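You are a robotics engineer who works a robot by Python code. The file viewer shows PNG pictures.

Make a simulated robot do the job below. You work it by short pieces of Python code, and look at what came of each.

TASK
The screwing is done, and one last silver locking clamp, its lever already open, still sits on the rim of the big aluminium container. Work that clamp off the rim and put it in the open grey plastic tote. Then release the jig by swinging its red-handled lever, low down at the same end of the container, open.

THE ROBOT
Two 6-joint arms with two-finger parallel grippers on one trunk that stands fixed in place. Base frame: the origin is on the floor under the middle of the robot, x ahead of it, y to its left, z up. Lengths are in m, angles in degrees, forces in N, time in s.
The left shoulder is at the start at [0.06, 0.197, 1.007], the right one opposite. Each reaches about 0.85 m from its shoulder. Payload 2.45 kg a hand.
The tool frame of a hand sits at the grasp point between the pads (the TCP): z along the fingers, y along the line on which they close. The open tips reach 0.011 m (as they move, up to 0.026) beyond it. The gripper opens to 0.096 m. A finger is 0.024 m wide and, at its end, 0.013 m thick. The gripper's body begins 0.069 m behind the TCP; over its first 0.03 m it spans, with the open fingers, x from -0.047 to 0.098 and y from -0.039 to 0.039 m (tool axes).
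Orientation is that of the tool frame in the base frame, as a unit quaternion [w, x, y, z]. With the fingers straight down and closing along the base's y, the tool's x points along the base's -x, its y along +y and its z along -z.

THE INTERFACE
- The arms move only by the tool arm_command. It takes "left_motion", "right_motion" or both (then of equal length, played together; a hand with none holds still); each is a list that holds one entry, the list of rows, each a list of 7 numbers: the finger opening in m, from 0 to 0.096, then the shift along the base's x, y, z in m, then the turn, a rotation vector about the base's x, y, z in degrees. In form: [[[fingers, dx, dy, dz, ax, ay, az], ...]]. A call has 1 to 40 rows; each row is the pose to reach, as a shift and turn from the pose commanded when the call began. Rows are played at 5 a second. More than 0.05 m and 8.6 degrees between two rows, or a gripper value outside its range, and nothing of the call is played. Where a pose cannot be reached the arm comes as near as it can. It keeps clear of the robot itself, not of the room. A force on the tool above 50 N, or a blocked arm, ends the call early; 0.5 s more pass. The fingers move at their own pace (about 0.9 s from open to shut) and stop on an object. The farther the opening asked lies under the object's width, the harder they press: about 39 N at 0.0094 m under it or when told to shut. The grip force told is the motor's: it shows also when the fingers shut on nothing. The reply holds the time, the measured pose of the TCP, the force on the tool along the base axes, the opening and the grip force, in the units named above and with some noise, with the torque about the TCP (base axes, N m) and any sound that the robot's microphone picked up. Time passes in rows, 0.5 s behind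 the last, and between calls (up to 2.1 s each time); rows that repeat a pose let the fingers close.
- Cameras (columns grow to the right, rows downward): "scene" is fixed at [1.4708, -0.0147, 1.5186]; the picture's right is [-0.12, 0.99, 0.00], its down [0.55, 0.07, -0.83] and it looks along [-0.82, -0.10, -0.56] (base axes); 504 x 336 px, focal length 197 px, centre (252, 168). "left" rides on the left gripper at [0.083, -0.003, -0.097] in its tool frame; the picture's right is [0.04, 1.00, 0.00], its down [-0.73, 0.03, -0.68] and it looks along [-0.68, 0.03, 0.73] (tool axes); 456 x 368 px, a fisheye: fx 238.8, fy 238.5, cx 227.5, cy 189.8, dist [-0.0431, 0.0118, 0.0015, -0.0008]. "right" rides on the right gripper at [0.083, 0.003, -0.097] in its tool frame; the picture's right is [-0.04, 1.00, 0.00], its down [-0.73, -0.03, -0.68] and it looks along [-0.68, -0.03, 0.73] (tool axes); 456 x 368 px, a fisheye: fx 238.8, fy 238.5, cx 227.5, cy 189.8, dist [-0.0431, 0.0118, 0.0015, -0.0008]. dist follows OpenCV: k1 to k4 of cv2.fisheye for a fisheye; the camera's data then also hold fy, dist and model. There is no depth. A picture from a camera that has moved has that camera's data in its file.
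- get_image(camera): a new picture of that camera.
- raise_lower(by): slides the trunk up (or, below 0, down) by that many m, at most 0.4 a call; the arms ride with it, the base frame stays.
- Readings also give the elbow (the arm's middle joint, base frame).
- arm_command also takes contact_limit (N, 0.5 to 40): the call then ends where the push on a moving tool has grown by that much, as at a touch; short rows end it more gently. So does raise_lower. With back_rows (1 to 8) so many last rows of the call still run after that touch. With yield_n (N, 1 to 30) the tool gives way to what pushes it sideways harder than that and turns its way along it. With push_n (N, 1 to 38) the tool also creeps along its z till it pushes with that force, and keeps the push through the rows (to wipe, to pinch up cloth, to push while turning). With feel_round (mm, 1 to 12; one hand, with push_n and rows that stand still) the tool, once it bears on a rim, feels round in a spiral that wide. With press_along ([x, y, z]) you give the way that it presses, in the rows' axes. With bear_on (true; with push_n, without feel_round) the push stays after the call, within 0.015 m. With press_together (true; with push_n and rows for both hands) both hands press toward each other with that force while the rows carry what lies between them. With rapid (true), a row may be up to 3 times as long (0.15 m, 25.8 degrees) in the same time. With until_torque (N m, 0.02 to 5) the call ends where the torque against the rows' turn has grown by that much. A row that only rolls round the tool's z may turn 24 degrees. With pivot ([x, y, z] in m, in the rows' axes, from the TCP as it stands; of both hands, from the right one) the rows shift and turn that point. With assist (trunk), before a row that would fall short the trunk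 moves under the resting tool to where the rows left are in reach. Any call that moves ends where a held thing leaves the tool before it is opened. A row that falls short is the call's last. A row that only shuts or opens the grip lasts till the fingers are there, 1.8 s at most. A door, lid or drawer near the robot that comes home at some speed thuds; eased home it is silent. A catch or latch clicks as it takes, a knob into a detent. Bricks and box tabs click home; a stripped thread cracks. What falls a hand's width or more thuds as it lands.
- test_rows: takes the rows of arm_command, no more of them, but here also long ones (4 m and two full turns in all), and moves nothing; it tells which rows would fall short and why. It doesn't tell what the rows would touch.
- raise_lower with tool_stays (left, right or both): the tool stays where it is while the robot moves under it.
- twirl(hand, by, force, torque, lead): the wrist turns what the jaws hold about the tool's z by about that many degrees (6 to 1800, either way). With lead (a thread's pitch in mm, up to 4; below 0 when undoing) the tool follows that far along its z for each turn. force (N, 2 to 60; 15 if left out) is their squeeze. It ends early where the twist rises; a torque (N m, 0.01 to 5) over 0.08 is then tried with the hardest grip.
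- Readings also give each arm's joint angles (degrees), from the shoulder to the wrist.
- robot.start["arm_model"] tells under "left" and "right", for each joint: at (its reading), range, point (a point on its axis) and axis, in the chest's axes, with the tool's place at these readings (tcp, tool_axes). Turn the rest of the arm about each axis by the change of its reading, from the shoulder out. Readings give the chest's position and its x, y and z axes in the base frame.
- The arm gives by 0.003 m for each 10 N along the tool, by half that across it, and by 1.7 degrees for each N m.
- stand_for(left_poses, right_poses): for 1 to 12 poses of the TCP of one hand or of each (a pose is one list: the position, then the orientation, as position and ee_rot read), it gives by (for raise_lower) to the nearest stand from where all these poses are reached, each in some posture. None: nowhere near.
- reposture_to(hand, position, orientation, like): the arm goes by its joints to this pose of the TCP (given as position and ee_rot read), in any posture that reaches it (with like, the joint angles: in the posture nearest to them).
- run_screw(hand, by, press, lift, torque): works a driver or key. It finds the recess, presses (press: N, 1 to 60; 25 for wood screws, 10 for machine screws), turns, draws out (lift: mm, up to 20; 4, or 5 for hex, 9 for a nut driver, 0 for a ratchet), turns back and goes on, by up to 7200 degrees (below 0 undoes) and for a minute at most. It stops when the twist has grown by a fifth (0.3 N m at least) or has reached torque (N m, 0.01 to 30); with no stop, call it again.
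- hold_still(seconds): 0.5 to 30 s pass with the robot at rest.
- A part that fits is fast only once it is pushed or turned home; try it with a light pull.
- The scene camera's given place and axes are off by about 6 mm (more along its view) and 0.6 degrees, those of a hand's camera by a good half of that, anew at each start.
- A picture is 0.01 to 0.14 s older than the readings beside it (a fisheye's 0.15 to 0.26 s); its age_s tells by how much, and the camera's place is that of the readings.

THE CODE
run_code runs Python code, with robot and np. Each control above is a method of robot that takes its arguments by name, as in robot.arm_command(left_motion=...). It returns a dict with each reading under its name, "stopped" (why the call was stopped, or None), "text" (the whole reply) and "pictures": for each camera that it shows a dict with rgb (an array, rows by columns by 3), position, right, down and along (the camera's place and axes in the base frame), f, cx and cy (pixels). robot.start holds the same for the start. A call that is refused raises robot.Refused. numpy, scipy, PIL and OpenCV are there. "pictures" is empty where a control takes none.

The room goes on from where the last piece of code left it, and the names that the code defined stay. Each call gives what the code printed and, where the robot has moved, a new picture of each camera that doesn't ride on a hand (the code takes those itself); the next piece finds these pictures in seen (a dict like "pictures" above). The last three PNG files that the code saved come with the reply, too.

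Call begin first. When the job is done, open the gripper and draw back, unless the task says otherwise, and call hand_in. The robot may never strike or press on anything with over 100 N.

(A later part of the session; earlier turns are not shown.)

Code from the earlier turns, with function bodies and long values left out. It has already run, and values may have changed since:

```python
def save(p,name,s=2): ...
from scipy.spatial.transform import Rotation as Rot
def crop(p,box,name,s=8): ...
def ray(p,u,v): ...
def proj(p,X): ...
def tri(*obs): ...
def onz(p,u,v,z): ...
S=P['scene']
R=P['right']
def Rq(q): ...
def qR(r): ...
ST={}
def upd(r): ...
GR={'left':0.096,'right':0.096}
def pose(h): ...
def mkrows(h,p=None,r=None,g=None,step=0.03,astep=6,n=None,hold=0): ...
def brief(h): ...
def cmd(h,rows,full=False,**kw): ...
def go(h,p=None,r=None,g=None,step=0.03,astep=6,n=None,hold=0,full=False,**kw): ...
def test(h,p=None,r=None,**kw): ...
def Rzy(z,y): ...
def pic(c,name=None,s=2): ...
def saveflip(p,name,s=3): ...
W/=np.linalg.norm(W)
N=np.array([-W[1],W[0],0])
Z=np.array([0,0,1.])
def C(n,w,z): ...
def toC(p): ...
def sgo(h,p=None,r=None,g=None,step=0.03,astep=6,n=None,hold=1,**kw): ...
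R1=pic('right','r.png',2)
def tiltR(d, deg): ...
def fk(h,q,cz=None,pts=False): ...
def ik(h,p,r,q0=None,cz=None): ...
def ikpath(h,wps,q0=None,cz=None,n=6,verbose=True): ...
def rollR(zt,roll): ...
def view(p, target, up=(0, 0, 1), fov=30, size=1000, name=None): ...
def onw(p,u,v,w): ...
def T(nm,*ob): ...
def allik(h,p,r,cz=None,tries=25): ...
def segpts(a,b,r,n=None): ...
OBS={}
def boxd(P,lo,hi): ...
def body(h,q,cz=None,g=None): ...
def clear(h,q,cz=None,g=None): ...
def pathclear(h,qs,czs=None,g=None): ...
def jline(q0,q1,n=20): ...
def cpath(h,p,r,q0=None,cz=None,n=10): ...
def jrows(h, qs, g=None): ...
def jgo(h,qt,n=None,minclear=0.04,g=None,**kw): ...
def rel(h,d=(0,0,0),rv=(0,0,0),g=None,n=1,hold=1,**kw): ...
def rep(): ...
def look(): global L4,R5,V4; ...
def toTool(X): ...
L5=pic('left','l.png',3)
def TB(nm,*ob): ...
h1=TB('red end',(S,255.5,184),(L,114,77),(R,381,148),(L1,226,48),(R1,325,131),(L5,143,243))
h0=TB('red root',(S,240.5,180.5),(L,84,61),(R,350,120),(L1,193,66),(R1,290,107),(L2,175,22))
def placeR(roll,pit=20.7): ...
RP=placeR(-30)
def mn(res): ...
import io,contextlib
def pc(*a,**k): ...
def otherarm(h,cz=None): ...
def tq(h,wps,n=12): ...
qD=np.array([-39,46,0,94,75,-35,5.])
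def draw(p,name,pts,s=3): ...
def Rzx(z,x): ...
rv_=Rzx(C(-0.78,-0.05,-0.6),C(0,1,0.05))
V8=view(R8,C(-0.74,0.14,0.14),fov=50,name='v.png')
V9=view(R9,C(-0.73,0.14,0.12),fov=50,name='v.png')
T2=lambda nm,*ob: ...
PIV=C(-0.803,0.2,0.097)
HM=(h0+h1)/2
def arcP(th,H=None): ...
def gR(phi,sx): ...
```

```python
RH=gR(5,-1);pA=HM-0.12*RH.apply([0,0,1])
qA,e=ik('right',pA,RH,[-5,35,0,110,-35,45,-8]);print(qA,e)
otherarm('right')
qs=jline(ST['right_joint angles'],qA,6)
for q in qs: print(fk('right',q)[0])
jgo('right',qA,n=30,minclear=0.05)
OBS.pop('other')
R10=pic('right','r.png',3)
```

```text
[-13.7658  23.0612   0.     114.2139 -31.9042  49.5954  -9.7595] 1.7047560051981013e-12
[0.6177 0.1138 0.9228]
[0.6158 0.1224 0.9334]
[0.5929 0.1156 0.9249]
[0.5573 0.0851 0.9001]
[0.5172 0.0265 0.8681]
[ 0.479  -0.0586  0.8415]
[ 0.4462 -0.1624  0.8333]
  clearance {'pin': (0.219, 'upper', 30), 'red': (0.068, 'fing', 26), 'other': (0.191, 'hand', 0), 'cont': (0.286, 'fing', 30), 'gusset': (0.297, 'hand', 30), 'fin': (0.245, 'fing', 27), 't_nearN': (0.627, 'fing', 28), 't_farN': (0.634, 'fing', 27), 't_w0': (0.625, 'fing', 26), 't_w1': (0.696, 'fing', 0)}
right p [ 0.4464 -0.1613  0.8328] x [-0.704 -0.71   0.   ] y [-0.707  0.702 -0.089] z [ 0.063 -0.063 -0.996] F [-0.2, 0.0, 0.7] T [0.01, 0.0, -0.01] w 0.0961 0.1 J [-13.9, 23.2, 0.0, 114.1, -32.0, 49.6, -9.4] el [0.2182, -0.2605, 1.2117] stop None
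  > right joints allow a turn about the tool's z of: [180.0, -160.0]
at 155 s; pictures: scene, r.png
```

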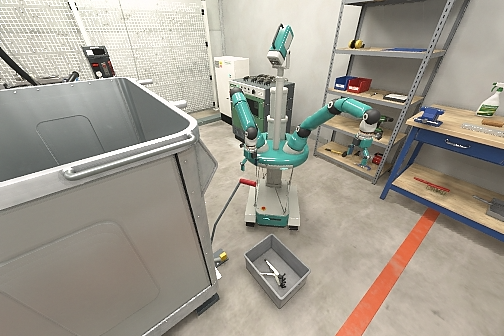

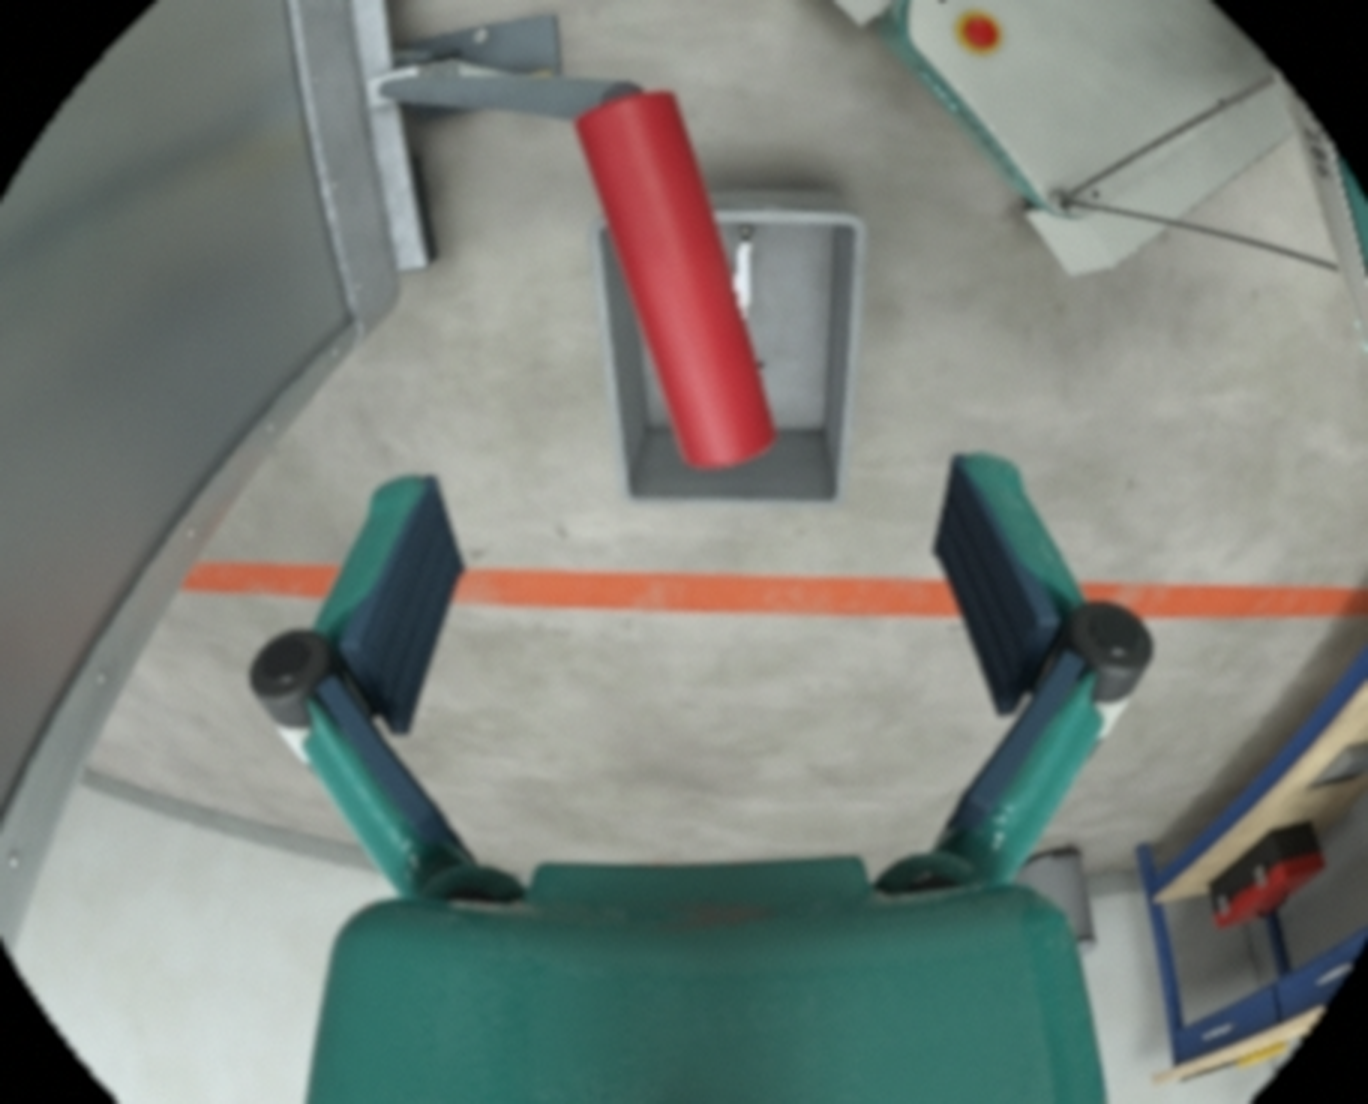

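```python
sgo('right',pA+C(0.09,0.0,-0.02),gR(12,-1),step=0.02)
R11=pic('right','r.png',3)
L7=pic('left');view(L7,HM,fov=30,name='v.png');
```

```text
right p [ 0.3831 -0.0989  0.8117] x [-0.704 -0.711  0.002] y [-0.696  0.688 -0.206] z [ 0.145 -0.146 -0.979] F [0.6, 0.1, 0.2] T [-0.02, 0.0, 0.03] w 0.0961 0.0 J [-28.8, 23.3, 0.0, 128.6, -44.1, 43.9, 18.8] el [0.2058, -0.2249, 1.2237] stop None
  > right joints allow a turn about the tool's z of: [150.0, -190.0]
at 157 s; pictures: scene, r.png, v.png
```

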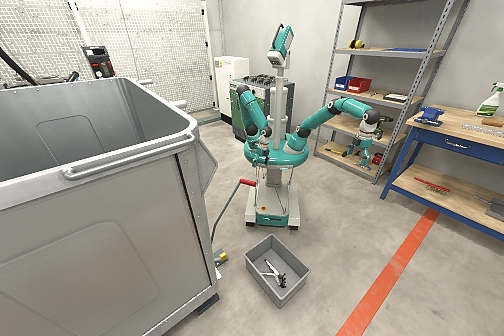

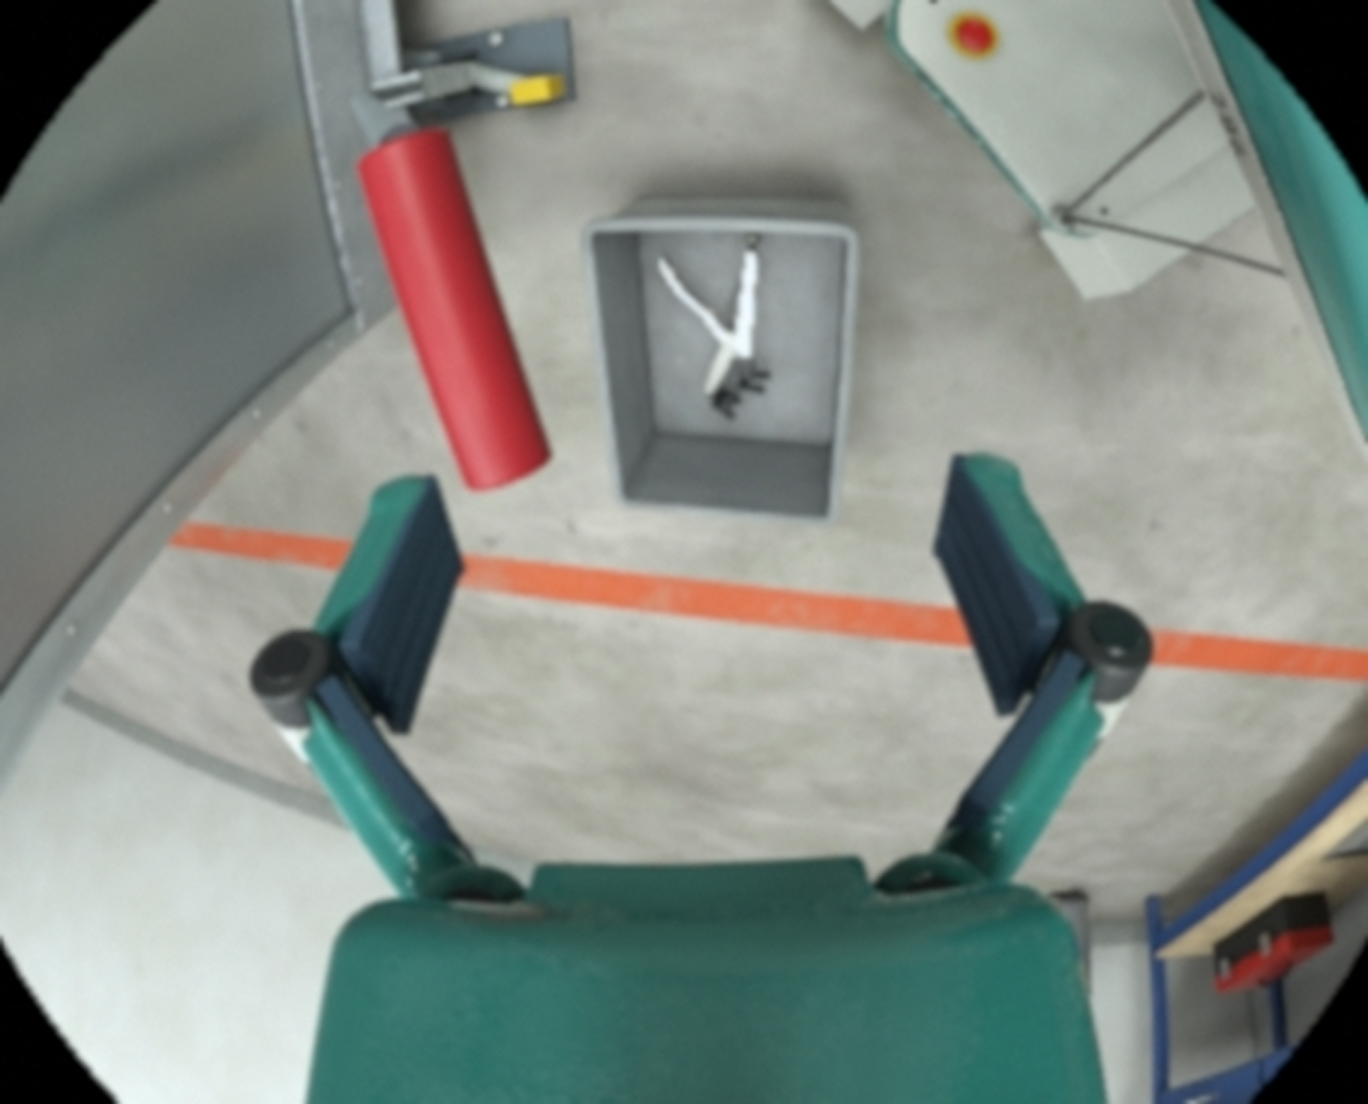

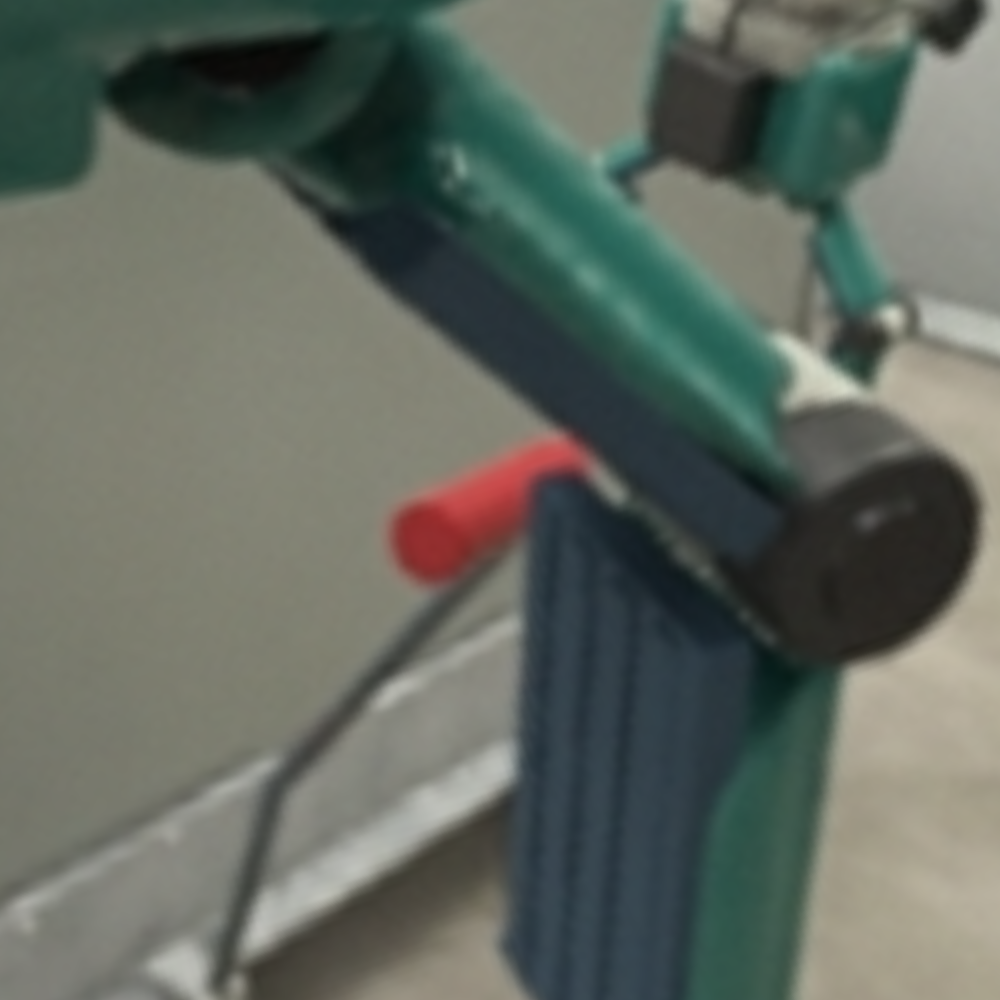

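```python
g0=T('root',(R10,208.2,35.5),(R11,133.9,48.4));g1=T('end',(R10,243.2,149.7),(R11,169.4,156.9))
ax=(g1-g0)/np.linalg.norm(g1-g0);print('len',np.linalg.norm(g1-g0),'axis',toC(ax))
d=np.linalg.norm(g1-R10['position']);print('dia',d*np.arccos(ray(R10,686/3,462/3)[1]@ray(R10,775/3,438/3)[1]))
HM=(g0+g1)/2;OBS['red'][:len(segpts(h0,h1,0.02))]=np.array(segpts(g0,g1,0.018,len(segpts(h0,h1,0.02))))
def gR2(phi,th=0):
    a=Rot.from_rotvec(-W*np.radians(th)).apply(ax);z=-np.cos(np.radians(phi))*Z-np.sin(np.radians(phi))*N;z=z-a*(z@a);return Rzx(z,-a)
for phi0,k in((0,1),(-10,1),(5,0.5),(0,0.3)):
    p0,r0=pose('right');rows=[]
    wp=[(HM+0.08*Z,gR2(phi0))]+[(arcP(t,HM),gR2(phi0+k*t,t)) for t in np.arange(0,45,2.5)]
    for p,r in wp: rows.append([0.03]+list(map(float,p-p0))+list(map(float,(r*r0.inv()).as_rotvec(degrees=True))))
    print(phi0,k,robot.test_rows(right_motion=[rows])['text'][:400])
```

```text
root [-0.4609  0.1374  0.6902] [0.0003, 0.0003]
end [-0.4284  0.2569  0.7147] [0.0002, 0.0002]
len 0.12627123510529956 axis [0.2574 0.9465 0.1947]
dia 0.03284217069032737
0 1 right hand would fall short: row 11, 12, 13, 14, 15, 16, 17, 18, 19 (row 11: the arm would meet the robot's body; short by 0.027 m and 2.0 degrees; no clear posture reaches the last pose from here; with assist the robot looks for a place from which the rows are in reach)
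-10 1 right hand would fall short: row 12, 13, 14, 15, 16, 17, 18, 19 (row 12: the arm would meet the robot's body; short by 0.021 m and 2.0 degrees; no clear posture reaches the last pose from here; with assist the robot looks for a place from which the rows are in reach)
5 0.5 right hand would fall short: row 11, 12, 13, 14, 15, 16, 17, 18, 19 (row 11: the arm would meet the robot's body; short by 0.006 m and 0.0 degrees; no clear posture reaches the last pose from here; with assist the robot looks for a place from which the rows are in reach)
0 0.3 right hand would fall short: row 13, 14, 15, 16, 17, 18, 19 (row 13: the arm would meet the robot's body; short by 0.02 m and 1.0 degrees; no clear posture reaches the last pose from here; it does with the tool turned by [28.0, 10.0, 4.0] degrees about the base axes; with assist the robot looks for a place from which the rows are in reach)
at 157 s; pictures: scene
```

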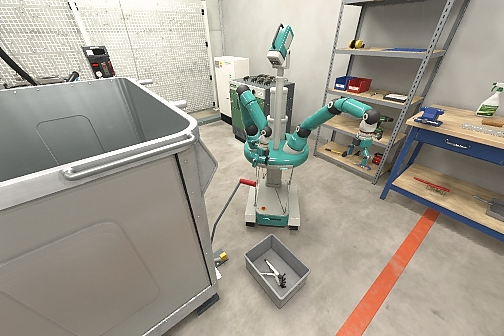

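```python
for phi0,k in((-20,1),(-30,1),(-10,0.3),(-20,0.5),(-15,0)):
    p0,r0=pose('right');rows=[]
    wp=[(HM+0.08*Z,gR2(phi0))]+[(arcP(t,HM),gR2(phi0+k*t,t)) for t in np.arange(0,45,2.5)]
    for p,r in wp: rows.append([0.03]+list(map(float,p-p0))+list(map(float,(r*r0.inv()).as_rotvec(degrees=True))))
    print(phi0,k,robot.test_rows(right_motion=[rows])['text'][:400])
    q=np.array(ST['right_joint angles'])
    for p,r in wp[1::3]:
        q,e=ik('right',p,r,q);print('    ',q.round(0),round(e,3),fk('right',q,None,True)[2][5].round(2))
```

```text
-20 1 right hand would fall short: row 13, 14, 15, 16, 17, 18, 19 (row 13: the arm would meet the robot's body; short by 0.013 m and 1.0 degrees; no clear posture reaches the last pose from here; with assist the robot looks for a place from which the rows are in reach)
     [  6.  43.   0. 104.  -3.  45. -64.] 0.0 [ 0.5  -0.24  0.91]
     [ -1.  46.   0. 121. -18.  21. -44.] 0.0 [ 0.43 -0.17  0.86]
     [ -10.   58.    0.  130. -111.   12.   58.] 0.0 [ 0.36 -0.1   0.81]
     [ -20.   75.    0.  129. -141.   28.  100.] 0.0 [ 0.29 -0.04  0.74]
     [ -32.   94.    0.  119. -138.   37.  111.] 0.0 [0.24 0.01 0.66]
     [ -44.  112.    0.  100. -124.   37.  110.] 0.0 [0.19 0.06 0.57]
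-30 1 right hand would fall short: row 15, 16, 17, 18, 19 (row 15: the arm would meet the robot's body; short by 0.032 m and 3.0 degrees; no clear posture reaches the last pose from here; it does with the tool turned by [28.0, 10.0, 4.0] degrees about the base axes; with assist the robot looks for a place from which the rows are in reach)
     [  8.  48.   0.  95.   1.  58. -69.] 0.0 [ 0.53 -0.26  0.89]
     [  2.  49.   0. 113.  -4.  33. -59.] 0.0 [ 0.46 -0.19  0.85]
     [ -6.  58.   0. 124. -36.  11. -21.] 0.0 [ 0.39 -0.12  0.8 ]
     [ -15.   73.    0.  125. -134.   15.   87.] 0.0 [ 0.33 -0.06  0.74]
     [ -25.   91.    0.  117. -141.   27.  105.] 0.0 [ 0.27 -0.    0.66]
     [ -35.  108.    0.  101. -131.   31.  107.] 0.0 [0.22 0.05 0.58]
-10 0.3 right hand would fall short: row 15, 16, 17, 18, 19 (row 15: the arm would meet the robot's body; short by 0.029 m and 1.0 degrees; no clear posture reaches the last pose from here; it does with the tool turned by [13.0, 27.0, -1.0] degrees about the base axes; with assist the robot looks for a place from which the rows are in reach)
     [  4.  39.   0. 112. -11.  32. -56.] 0.0 [ 0.47 -0.23  0.92]
     [ -2.  45.   0. 124. -32.  16. -28.] 0.0 [ 0.41 -0.16  0.87]
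     [  -9.   58.    0.  130. -108.   12.   55.] 0.0 [ 0.36 -0.1   0.81]
     [ -17.   74.    0.  127. -138.   21.   94.] 0.0 [ 0.31 -0.05  0.74]
     [ -24.   91.    0.  117. -141.   26.  104.] 0.0 [ 0.27 -0.    0.66]
     [ -30.  107.    0.  101. -133.   26.  103.] 0.0 [0.24 0.04 0.58]
-20 0.5 right hand would fall short: row 15, 16, 17, 18, 19 (row 15: the arm would meet the robot's body; short by 0.008 m and 0.0 degrees; no clear posture reaches the last pose from here; it does with the tool turned by [14.0, 5.0, 0.0] degrees about the base axes; with assist the robot looks for a place from which the rows are in reach)
     [  6.  43.   0. 104.  -3.  45. -64.] 0.0 [ 0.5  -0.24  0.91]
     [  0.  47.   0. 118. -11.  25. -51.] 0.0 [ 0.44 -0.18  0.86]
     [ -7.  58.   0. 125. -54.   9.  -2.] 0.0 [ 0.38 -0.12  0.8 ]
     [ -14.   73.    0.  125. -131.   14.   84.] 0.0 [ 0.33 -0.06  0.74]
     [ -21.   90.    0.  116. -140.   21.  101.] 0.0 [ 0.29 -0.01  0.66]
     [ -28.  106.    0.  101. -133.   23.  101.] 0.0 [0.25 0.03 0.58]
-15 0 right hand would fall short: row 18, 19 (row 18: the arm would meet the robot's body; short by 0.01 m and 0.0 degrees; no clear posture reaches the last pose from here; it does with the tool turned by [7.0, 13.0, 0.0] degrees about the base axes; with assist the robot looks for a place from which the rows are in reach)
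     [  5.  41.   0. 108.  -6.  39. -61.] 0.0 [ 0.48 -0.24  0.91]
     [ -0.  46.   0. 119. -13.  24. -49.] 0.0 [ 0.43 -0.18  0.86]
     [ -6.  58.   0. 124. -36.  11. -21.] 0.0 [ 0.39 -0.12  0.8 ]
     [ -11.   73.    0.  121. -103.    7.   52.] 0.0 [ 0.35 -0.07  0.73]
     [ -15.   89.    0.  112. -127.   10.   82.] 0.0 [ 0.32 -0.02  0.66]
     [ -18.  104.    0.   96. -115.   10.   73.] 0.0 [0.29 0.01 0.57]
at 157 s; pictures: scene
```

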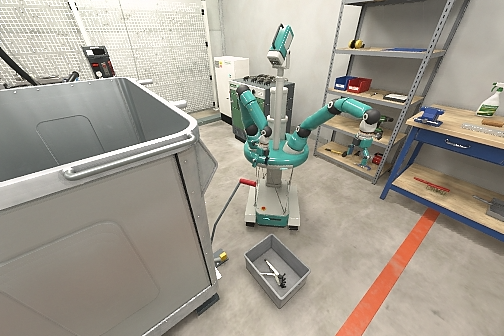

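```python
rl=tiltR([0.1,-1,0],78);pl=np.array([0.58,0.27,0.60])
qs=cpath('left',pl,rl);print(pc('left',qs))
sgo('left',pl,rl,step=0.035)
RH=gR2(-3);zt=RH.apply([0,0,1])
sgo('right',HM-0.085*zt,RH,g=0.07,step=0.02,astep=4)
R12=pic('right');draw(R12,'r.png',[g0,g1,HM],2)
L8=pic('left');view(L8,C(-0.70,0.14,0.25),fov=45,name='v.png');
```

```text
cpath end q [ 16.  62.   0.  74. -11.  41. -92.] err 0.0000 jump 8
{}
left p [0.5792 0.2713 0.5991] x [-0.095  0.973 -0.21 ] y [ 0.995  0.097 -0.   ] z [ 0.02  -0.209 -0.978] F [0.2, 1.5, -0.3] T [0.01, 0.0, 0.01] w 0.0957 0.0 J [16.0, 62.0, 0.0, 74.5, -11.4, 40.7, -92.1] el [0.3618, 0.322, 1.0087] stop None
  > left joints allow a turn about the tool's z of: [80.0, -260.0]
right p [ 0.4494 -0.1901  0.7852] x [-0.483 -0.854 -0.194] y [-0.874  0.484  0.048] z [ 0.053  0.193 -0.98 ] F [0.0, -0.5, -0.5] T [0.02, 0.01, 0.03] w 0.0698 0.1 J [0.8, 24.2, 0.0, 116.8, -14.8, 36.5, -50.4] el [0.2306, -0.2972, 1.1932] stop None
  > right joints allow a turn about the tool's z of: [220.0, -120.0]
at 162 s; pictures: scene, r.png, v.png
```

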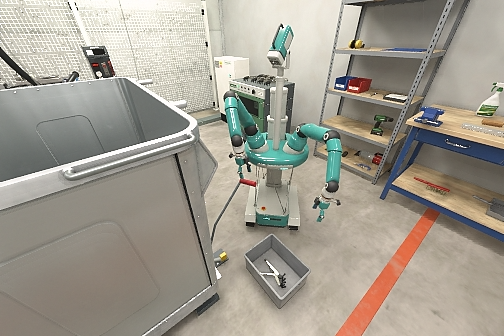

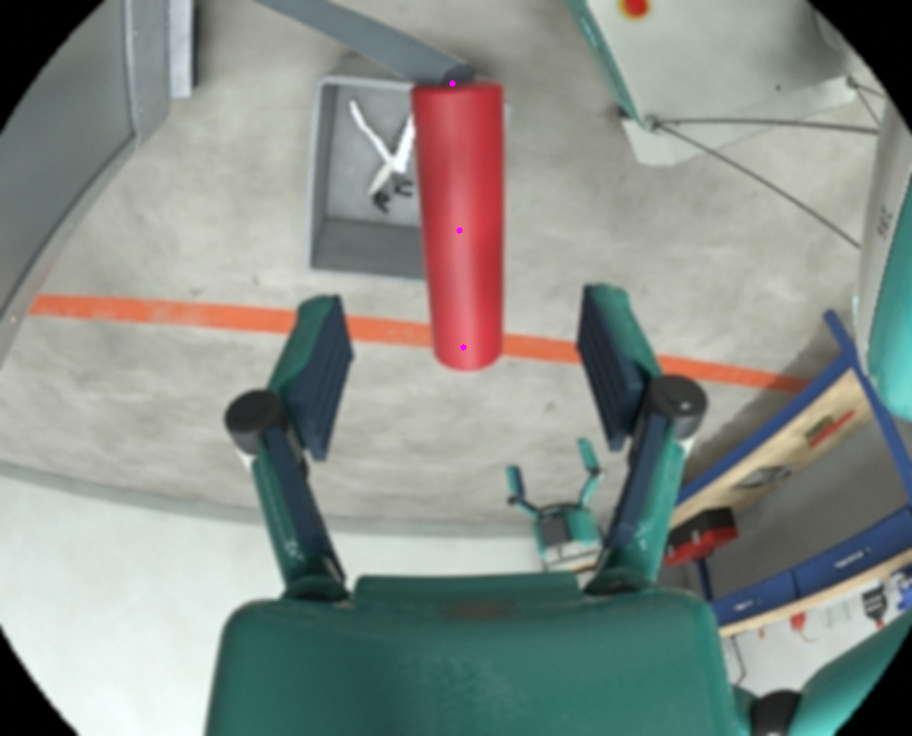

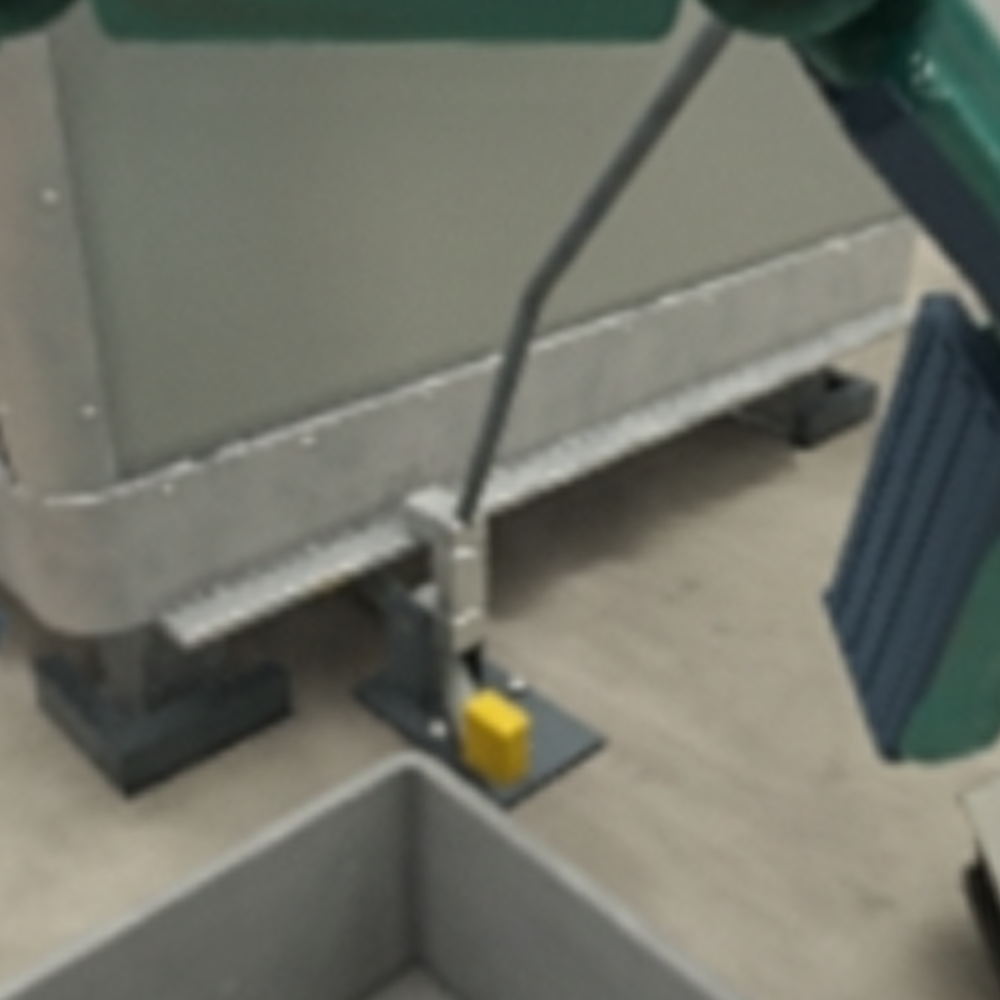

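```python
HM=HM+0.001*RH.apply([0,1,0])
sgo('right',HM-0.002*zt,RH,g=0.06,step=0.01,contact_limit=5)
rel('right',g=0.04,hold=3)
rel('right',g=0.025,hold=4)
PG0,RG0=pose('right');rep()
R12=pic('right','r.png',2)
```

```text
right p [ 0.4528 -0.172   0.7047] x [-0.482 -0.854 -0.197] y [-0.875  0.482  0.048] z [ 0.054  0.195 -0.979] F [0.0, 0.7, 0.7] T [-0.03, -0.03, 0.03] w 0.06 0.0 J [2.4, 36.0, 0.0, 118.2, -21.9, 23.9, -43.8] el [0.2834, -0.2908, 1.1534] stop None
  > right joints allow a turn about the tool's z of: [210.0, -130.0]
right p [ 0.4524 -0.1722  0.7051] x [-0.483 -0.853 -0.196] y [-0.874  0.484  0.047] z [ 0.055  0.194 -0.98 ] F [-0.6, 0.0, -0.6] T [-0.03, 0.01, -0.05] w 0.0397 0.0 J [2.4, 35.9, 0.0, 118.3, -21.9, 23.9, -43.8] el [0.2882, -0.292, 1.155] stop None
  > right joints allow a turn about the tool's z of: [210.0, -130.0]
right p [ 0.4544 -0.1713  0.7055] x [-0.484 -0.854 -0.193] y [-0.873  0.485  0.046] z [ 0.054  0.191 -0.98 ] F [0.9, 3.0, -0.8] T [0.11, -0.12, 0.09] w 0.0319 25.9 J [2.2, 36.1, 0.0, 118.1, -22.3, 23.8, -43.2] el [0.283, -0.2937, 1.1542] stop None
  > right joints allow a turn about the tool's z of: [210.0, -130.0]
  C pos [-0.4436  0.1977  0.7055] d [0. 0. 0.] rot [-0.1 -0.  -0.1] F [1.6 2.5 0.3] T [ 0.14 -0.24 -0.09] w 0.0319
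at 169 s; pictures: scene, r.png
```

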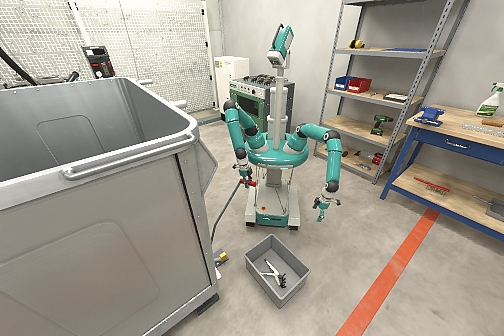

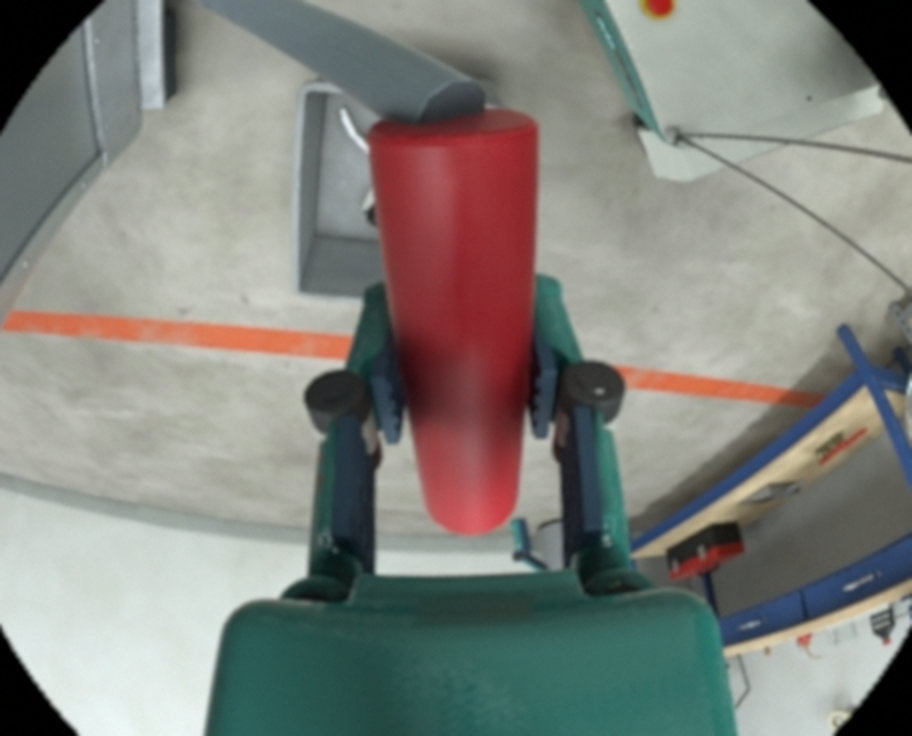

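```python
def ang(p): c=toC(p-PIV);return np.degrees(np.arctan2(c[0],c[2])),np.hypot(c[0],c[2])
A0=ang(PG0)[0]
def frep():
    upd(robot.hold_still(seconds=0.5));p,r=pose('right');a,rad=ang(p);F=np.array(ST['right_force'])
    er=np.sin(np.radians(a))*N+np.cos(np.radians(a))*Z;et=np.cos(np.radians(a))*N-np.sin(np.radians(a))*Z
    print('   theta %.2f R %.4f w %.4f | Ft %.1f Fr %.1f Fw %.1f'%(a-A0,rad,p@W,F@et,F@er,F@W),'T',toC(ST['right_torque']).round(2),'grip',ST['right_gripper_width'])
    return F@et,F@er,F@W
def swing(dth,k=1.0,n=4,dr=0.0,dw=0.0,lim=20,dry=False):
    p0,r0=pose('right');a,_=ang(p0);er=np.sin(np.radians(a))*N+np.cos(np.radians(a))*Z;rows=[];hx=-r0.apply([1,0,0])
    for i in range(1,n+1):
        t=dth*i/n;Rl=Rot.from_rotvec(-W*np.radians(t));p=PIV+Rl.apply(p0+(er*dr+W*dw)*i/n-PIV)
        Rt=Rl*Rot.from_rotvec(hx*np.radians(t*(1-k)))
        rows.append([GR['right']]+list(map(float,p-p0))+list(map(float,Rt.as_rotvec(degrees=True))))
    rows.append(rows[-1])
    t=robot.test_rows(right_motion=[rows])
    if 'every row is in reach' not in t['text']: print('NOT MOVED',t['text']);return None
    if dry: return
    r=upd(robot.arm_command(right_motion=[rows],contact_limit=lim))
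    ex=[l for l in r['text'].split('\n') if not l.startswith(('left_','right_','chest','trunk travel','clock','right joints'))]
    print('swing',dth,'J',ST['right_joint angles'],ex);stp=r['stopped']
    f=frep();return stp,f
frep()
swing(1.0,n=5)
swing(1.5,n=5)
L8=pic('left');view(L8,C(-0.70,0.14,0.25),fov=45,name='v.png');R12=pic('right','r.png',2)
```

```text
theta 0.00 R 0.7067 w 0.1977 | Ft 1.3 Fr 1.5 Fw 2.5 T [-0.23 -0.04 -0.01] grip 0.0319
swing 1.0 J [1.5, 36.1, 0.0, 119.9, -26.2, 21.7, -38.7] []
   theta 0.54 R 0.7075 w 0.1976 | Ft -8.7 Fr -3.2 Fw 0.2 T [ 0.07 -0.07 -0.23] grip 0.0319
swing 1.5 J [-0.3, 36.9, 0.0, 123.6, -37.9, 17.5, -25.4] []
   theta 2.08 R 0.7053 w 0.1969 | Ft -9.0 Fr -3.1 Fw -0.1 T [ 0.18  0.04 -0.13] grip 0.0319
at 173 s; pictures: scene, v.png, r.png
```

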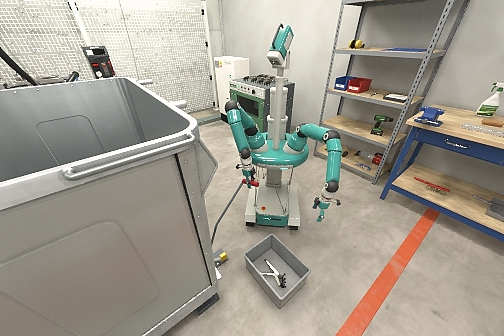

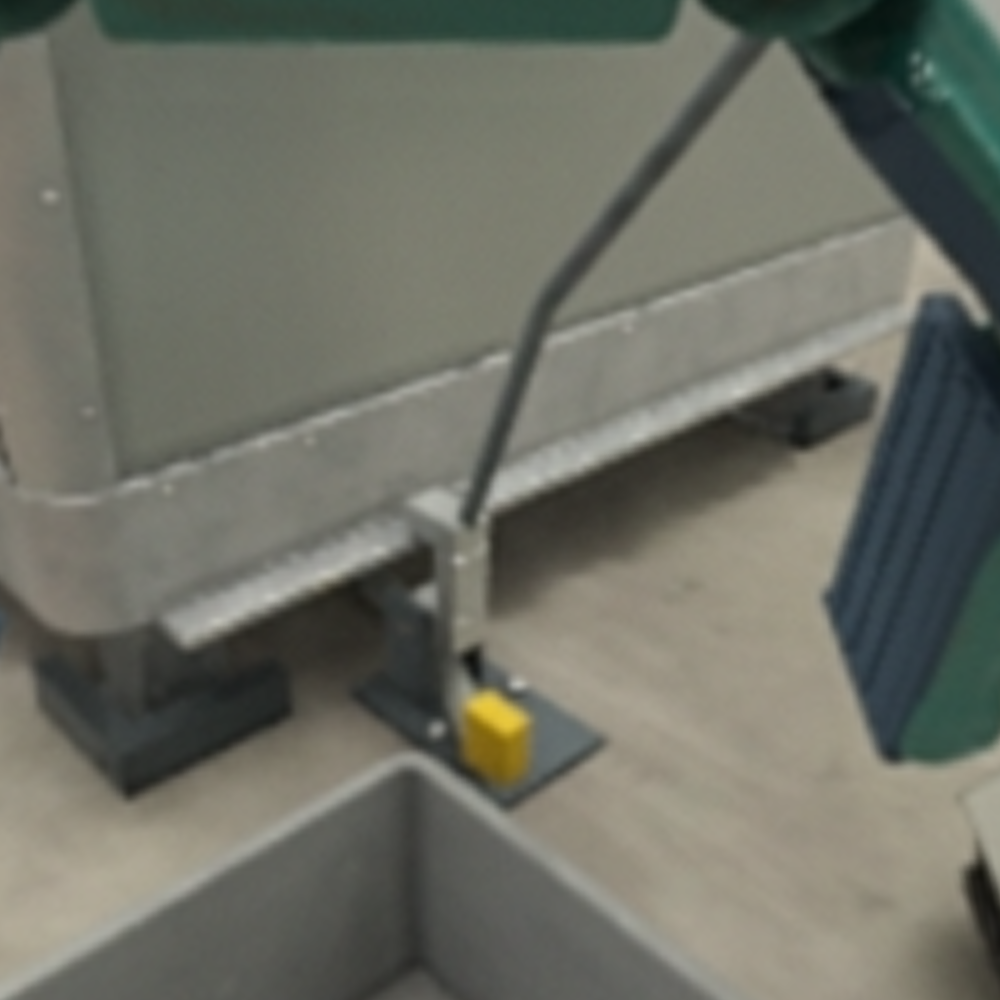

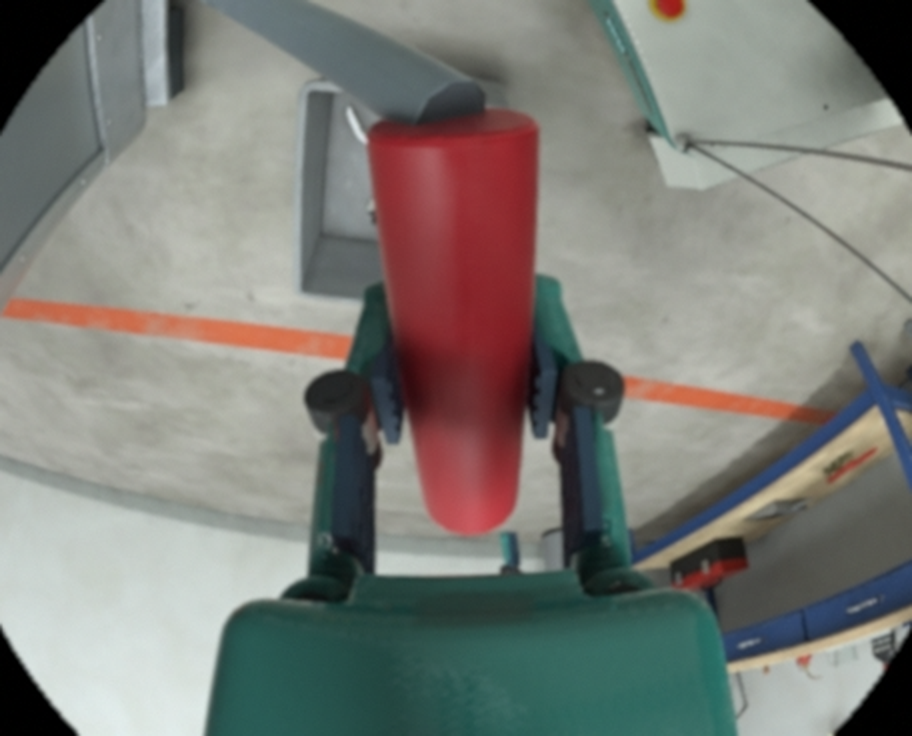

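```python
f=(-9,-3,0)
for i in range(5):
    out=swing(2.5,n=6,dr=float(np.clip(f[1]*0.00012,-0.002,0.002)),dw=float(np.clip(f[2]*0.0001,-0.002,0.002)),lim=14)
    if out is None: break
    stp,f=out
    if stp or abs(f[0])>18 or abs(f[1])>15 or abs(f[2])>15: break
L8=pic('left');view(L8,C(-0.70,0.14,0.25),fov=45,name='v.png');R12=pic('right','r.png',2)
```

```text
swing 2.5 J [-3.4, 39.5, 0.0, 128.9, -69.0, 13.6, 8.8] []
   theta 4.67 R 0.7057 w 0.1977 | Ft -4.4 Fr -2.3 Fw -2.3 T [-0.3  -0.33 -0.2 ] grip 0.0319
swing 2.5 J [-6.7, 43.2, 0.0, 133.1, -104.0, 15.4, 47.4] []
   theta 7.23 R 0.7067 w 0.1980 | Ft -2.2 Fr -2.1 Fw 1.1 T [-0.31 -0.2  -0.2 ] grip 0.0319
swing 2.5 J [-10.4, 48.2, 0.0, 136.1, -124.8, 21.1, 72.4] []
   theta 9.86 R 0.7073 w 0.1977 | Ft -1.2 Fr -0.7 Fw 3.0 T [-0.29 -0.4  -0.24] grip 0.0319
swing 2.5 J [-14.3, 54.1, 0.0, 137.8, -133.9, 28.0, 86.4] []
   theta 12.45 R 0.7064 w 0.1991 | Ft -2.0 Fr 2.9 Fw 5.0 T [-0.18 -0.43 -0.35] grip 0.0319
swing 2.5 J [-18.6, 60.6, 0.0, 138.3, -137.8, 34.6, 95.7] []
   theta 14.99 R 0.7083 w 0.1993 | Ft -1.3 Fr -0.4 Fw 1.9 T [-0.02 -0.36  0.07] grip 0.0319
at 184 s; pictures: scene, v.png, r.png
```

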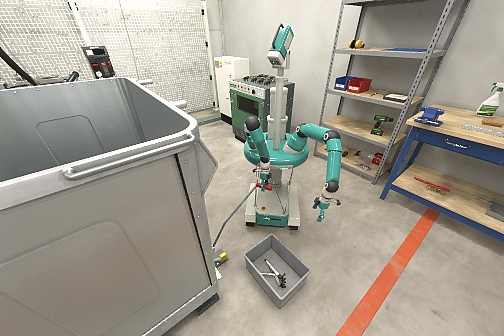

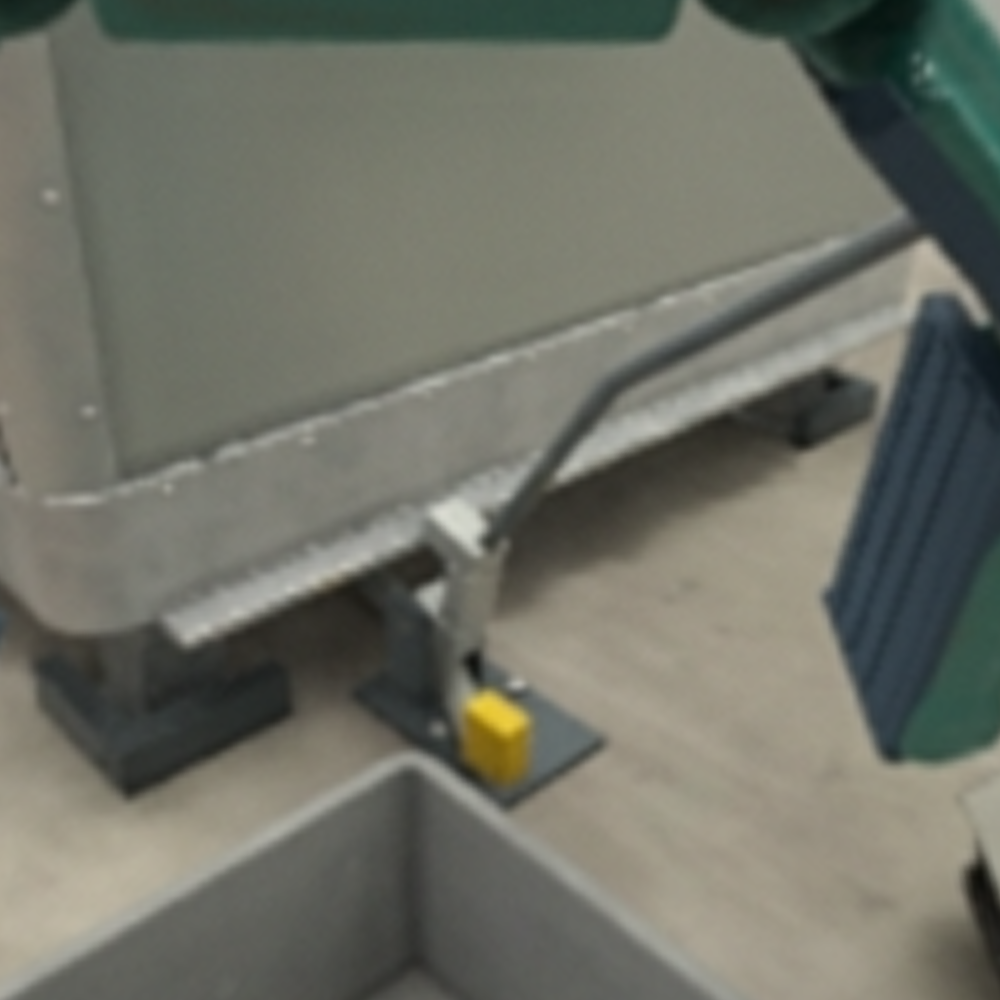

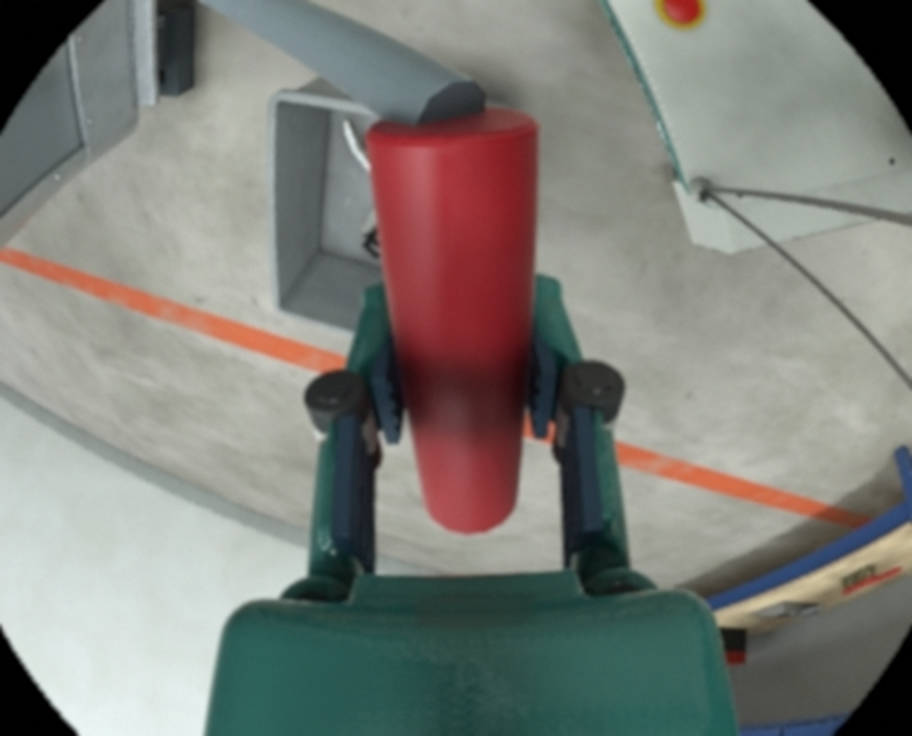

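```python
rel('right',g=0.038,hold=3);frep()
Ra=pic('right')
p0,r0=pose('right');hx=-r0.apply([1,0,0])
rel('right',rv=hx*20,n=14,pivot=list(map(float,0.003*r0.apply([0,0,1]))),contact_limit=8);frep()
R12=pic('right','r.png',2);save(Ra,'ra.png',2)
```

```text
right p [ 0.3522 -0.0673  0.5923] x [-0.454 -0.883 -0.121] y [-0.86  0.47 -0.2 ] z [ 0.233  0.013 -0.972] F [-0.4, -1.5, -0.3] T [0.01, -0.03, -0.03] w 0.0374 0.1 J [-18.6, 60.7, 0.0, 138.0, -137.0, 33.9, 94.9] el [0.3514, -0.153, 1.0799] stop None
  > right joints allow a turn about the tool's z of: [70.0, -260.0]
   theta 14.99 R 0.7075 w 0.1998 | Ft -0.0 Fr 0.4 Fw 0.1 T [-0.02 -0.04  0.  ] grip 0.0374
right p [ 0.3518 -0.0687  0.593 ] x [-0.453 -0.882 -0.129] y [-0.889  0.435  0.145] z [-0.072  0.18  -0.981] F [-0.7, -0.3, 0.0] T [0.02, -0.02, -0.01] w 0.0374 0.3 J [-8.3, 56.8, 0.0, 128.1, -87.0, 9.0, 33.0] el [0.3577, -0.2107, 1.0802] stop None
  > right joints allow a turn about the tool's z of: [140.0, -210.0]
   theta 14.92 R 0.7076 w 0.1983 | Ft 0.8 Fr 0.3 Fw -0.2 T [-0.01 -0.01  0.01] grip 0.0374
at 190 s; pictures: scene, r.png, ra.png
```

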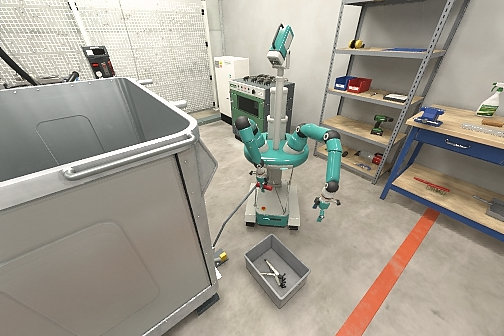

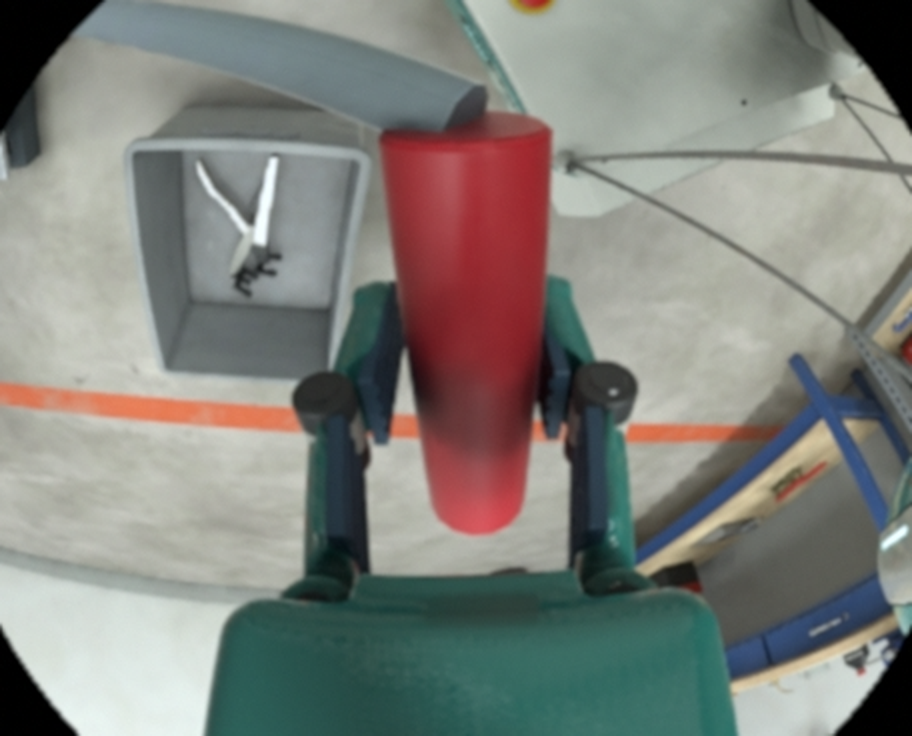

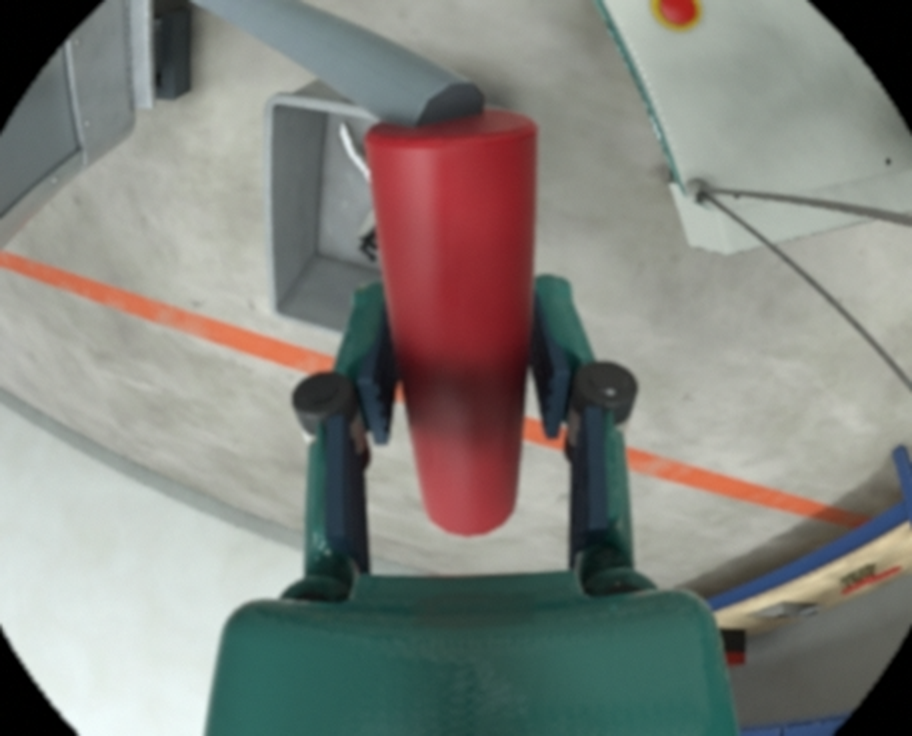

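```python
rel('right',pose('right')[1].apply([0,0.002,0]),hold=1)
rel('right',g=0.026,hold=4);f=frep()
for i in range(4):
    out=swing(2.0,n=6,dr=float(np.clip(f[1]*0.00012,-0.002,0.002)),dw=float(np.clip(f[2]*0.0001,-0.002,0.002)),lim=10)
    if out is None: break
    stp,f=out
    if stp or abs(f[0])>10 or abs(f[1])>15 or abs(f[2])>15: break
L8=pic('left');view(L8,C(-0.70,0.14,0.25),fov=45,name='v.png');R12=pic('right','r.png',2)
```

```text
right p [ 0.3505 -0.0672  0.5912] x [-0.453 -0.883 -0.128] y [-0.889  0.435  0.143] z [-0.071  0.179 -0.981] F [0.3, -0.4, 0.1] T [0.0, -0.02, 0.03] w 0.0374 0.1 J [-8.7, 56.9, 0.0, 128.4, -88.7, 9.0, 35.1] el [0.3546, -0.2059, 1.0819] stop None
  > right joints allow a turn about the tool's z of: [140.0, -210.0]
right p [ 0.3503 -0.0669  0.5913] x [-0.454 -0.882 -0.125] y [-0.888  0.436  0.145] z [-0.074  0.177 -0.981] F [-1.9, 1.7, 0.5] T [-0.12, -0.14, -0.06] w 0.0325 25.6 J [-8.7, 56.9, 0.0, 128.3, -87.7, 9.0, 34.2] el [0.3546, -0.2059, 1.0819] stop None
  > right joints allow a turn about the tool's z of: [140.0, -210.0]
   theta 15.15 R 0.7079 w 0.1987 | Ft 2.1 Fr 2.1 Fw -0.7 T [ 0.   -0.13 -0.02] grip 0.0325
swing 2.0 J [-11.2, 60.7, 0.0, 129.3, -115.7, 11.5, 64.9] []
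   theta 16.99 R 0.7087 w 0.1982 | Ft -1.0 Fr -1.1 Fw 1.2 T [-0.19  0.06 -0.02] grip 0.0325
swing 2.0 J [-13.8, 65.2, 0.0, 129.6, -131.1, 15.7, 83.3] []
   theta 19.08 R 0.7094 w 0.1978 | Ft -0.6 Fr 1.5 Fw 2.9 T [0.27 0.11 0.12] grip 0.0325
swing 2.0 J [-16.7, 70.0, 0.0, 129.1, -137.6, 20.0, 93.1] []
   theta 21.04 R 0.7092 w 0.1986 | Ft 1.3 Fr 2.2 Fw 3.8 T [-0.2   0.11 -0.06] grip 0.0325
swing 2.0 J [-19.6, 75.0, 0.0, 128.0, -140.6, 23.9, 99.5] []
   theta 23.03 R 0.7091 w 0.1981 | Ft 0.3 Fr 3.1 Fw 2.1 T [0.22 0.25 0.08] grip 0.0325
at 201 s; pictures: scene, v.png, r.png
```

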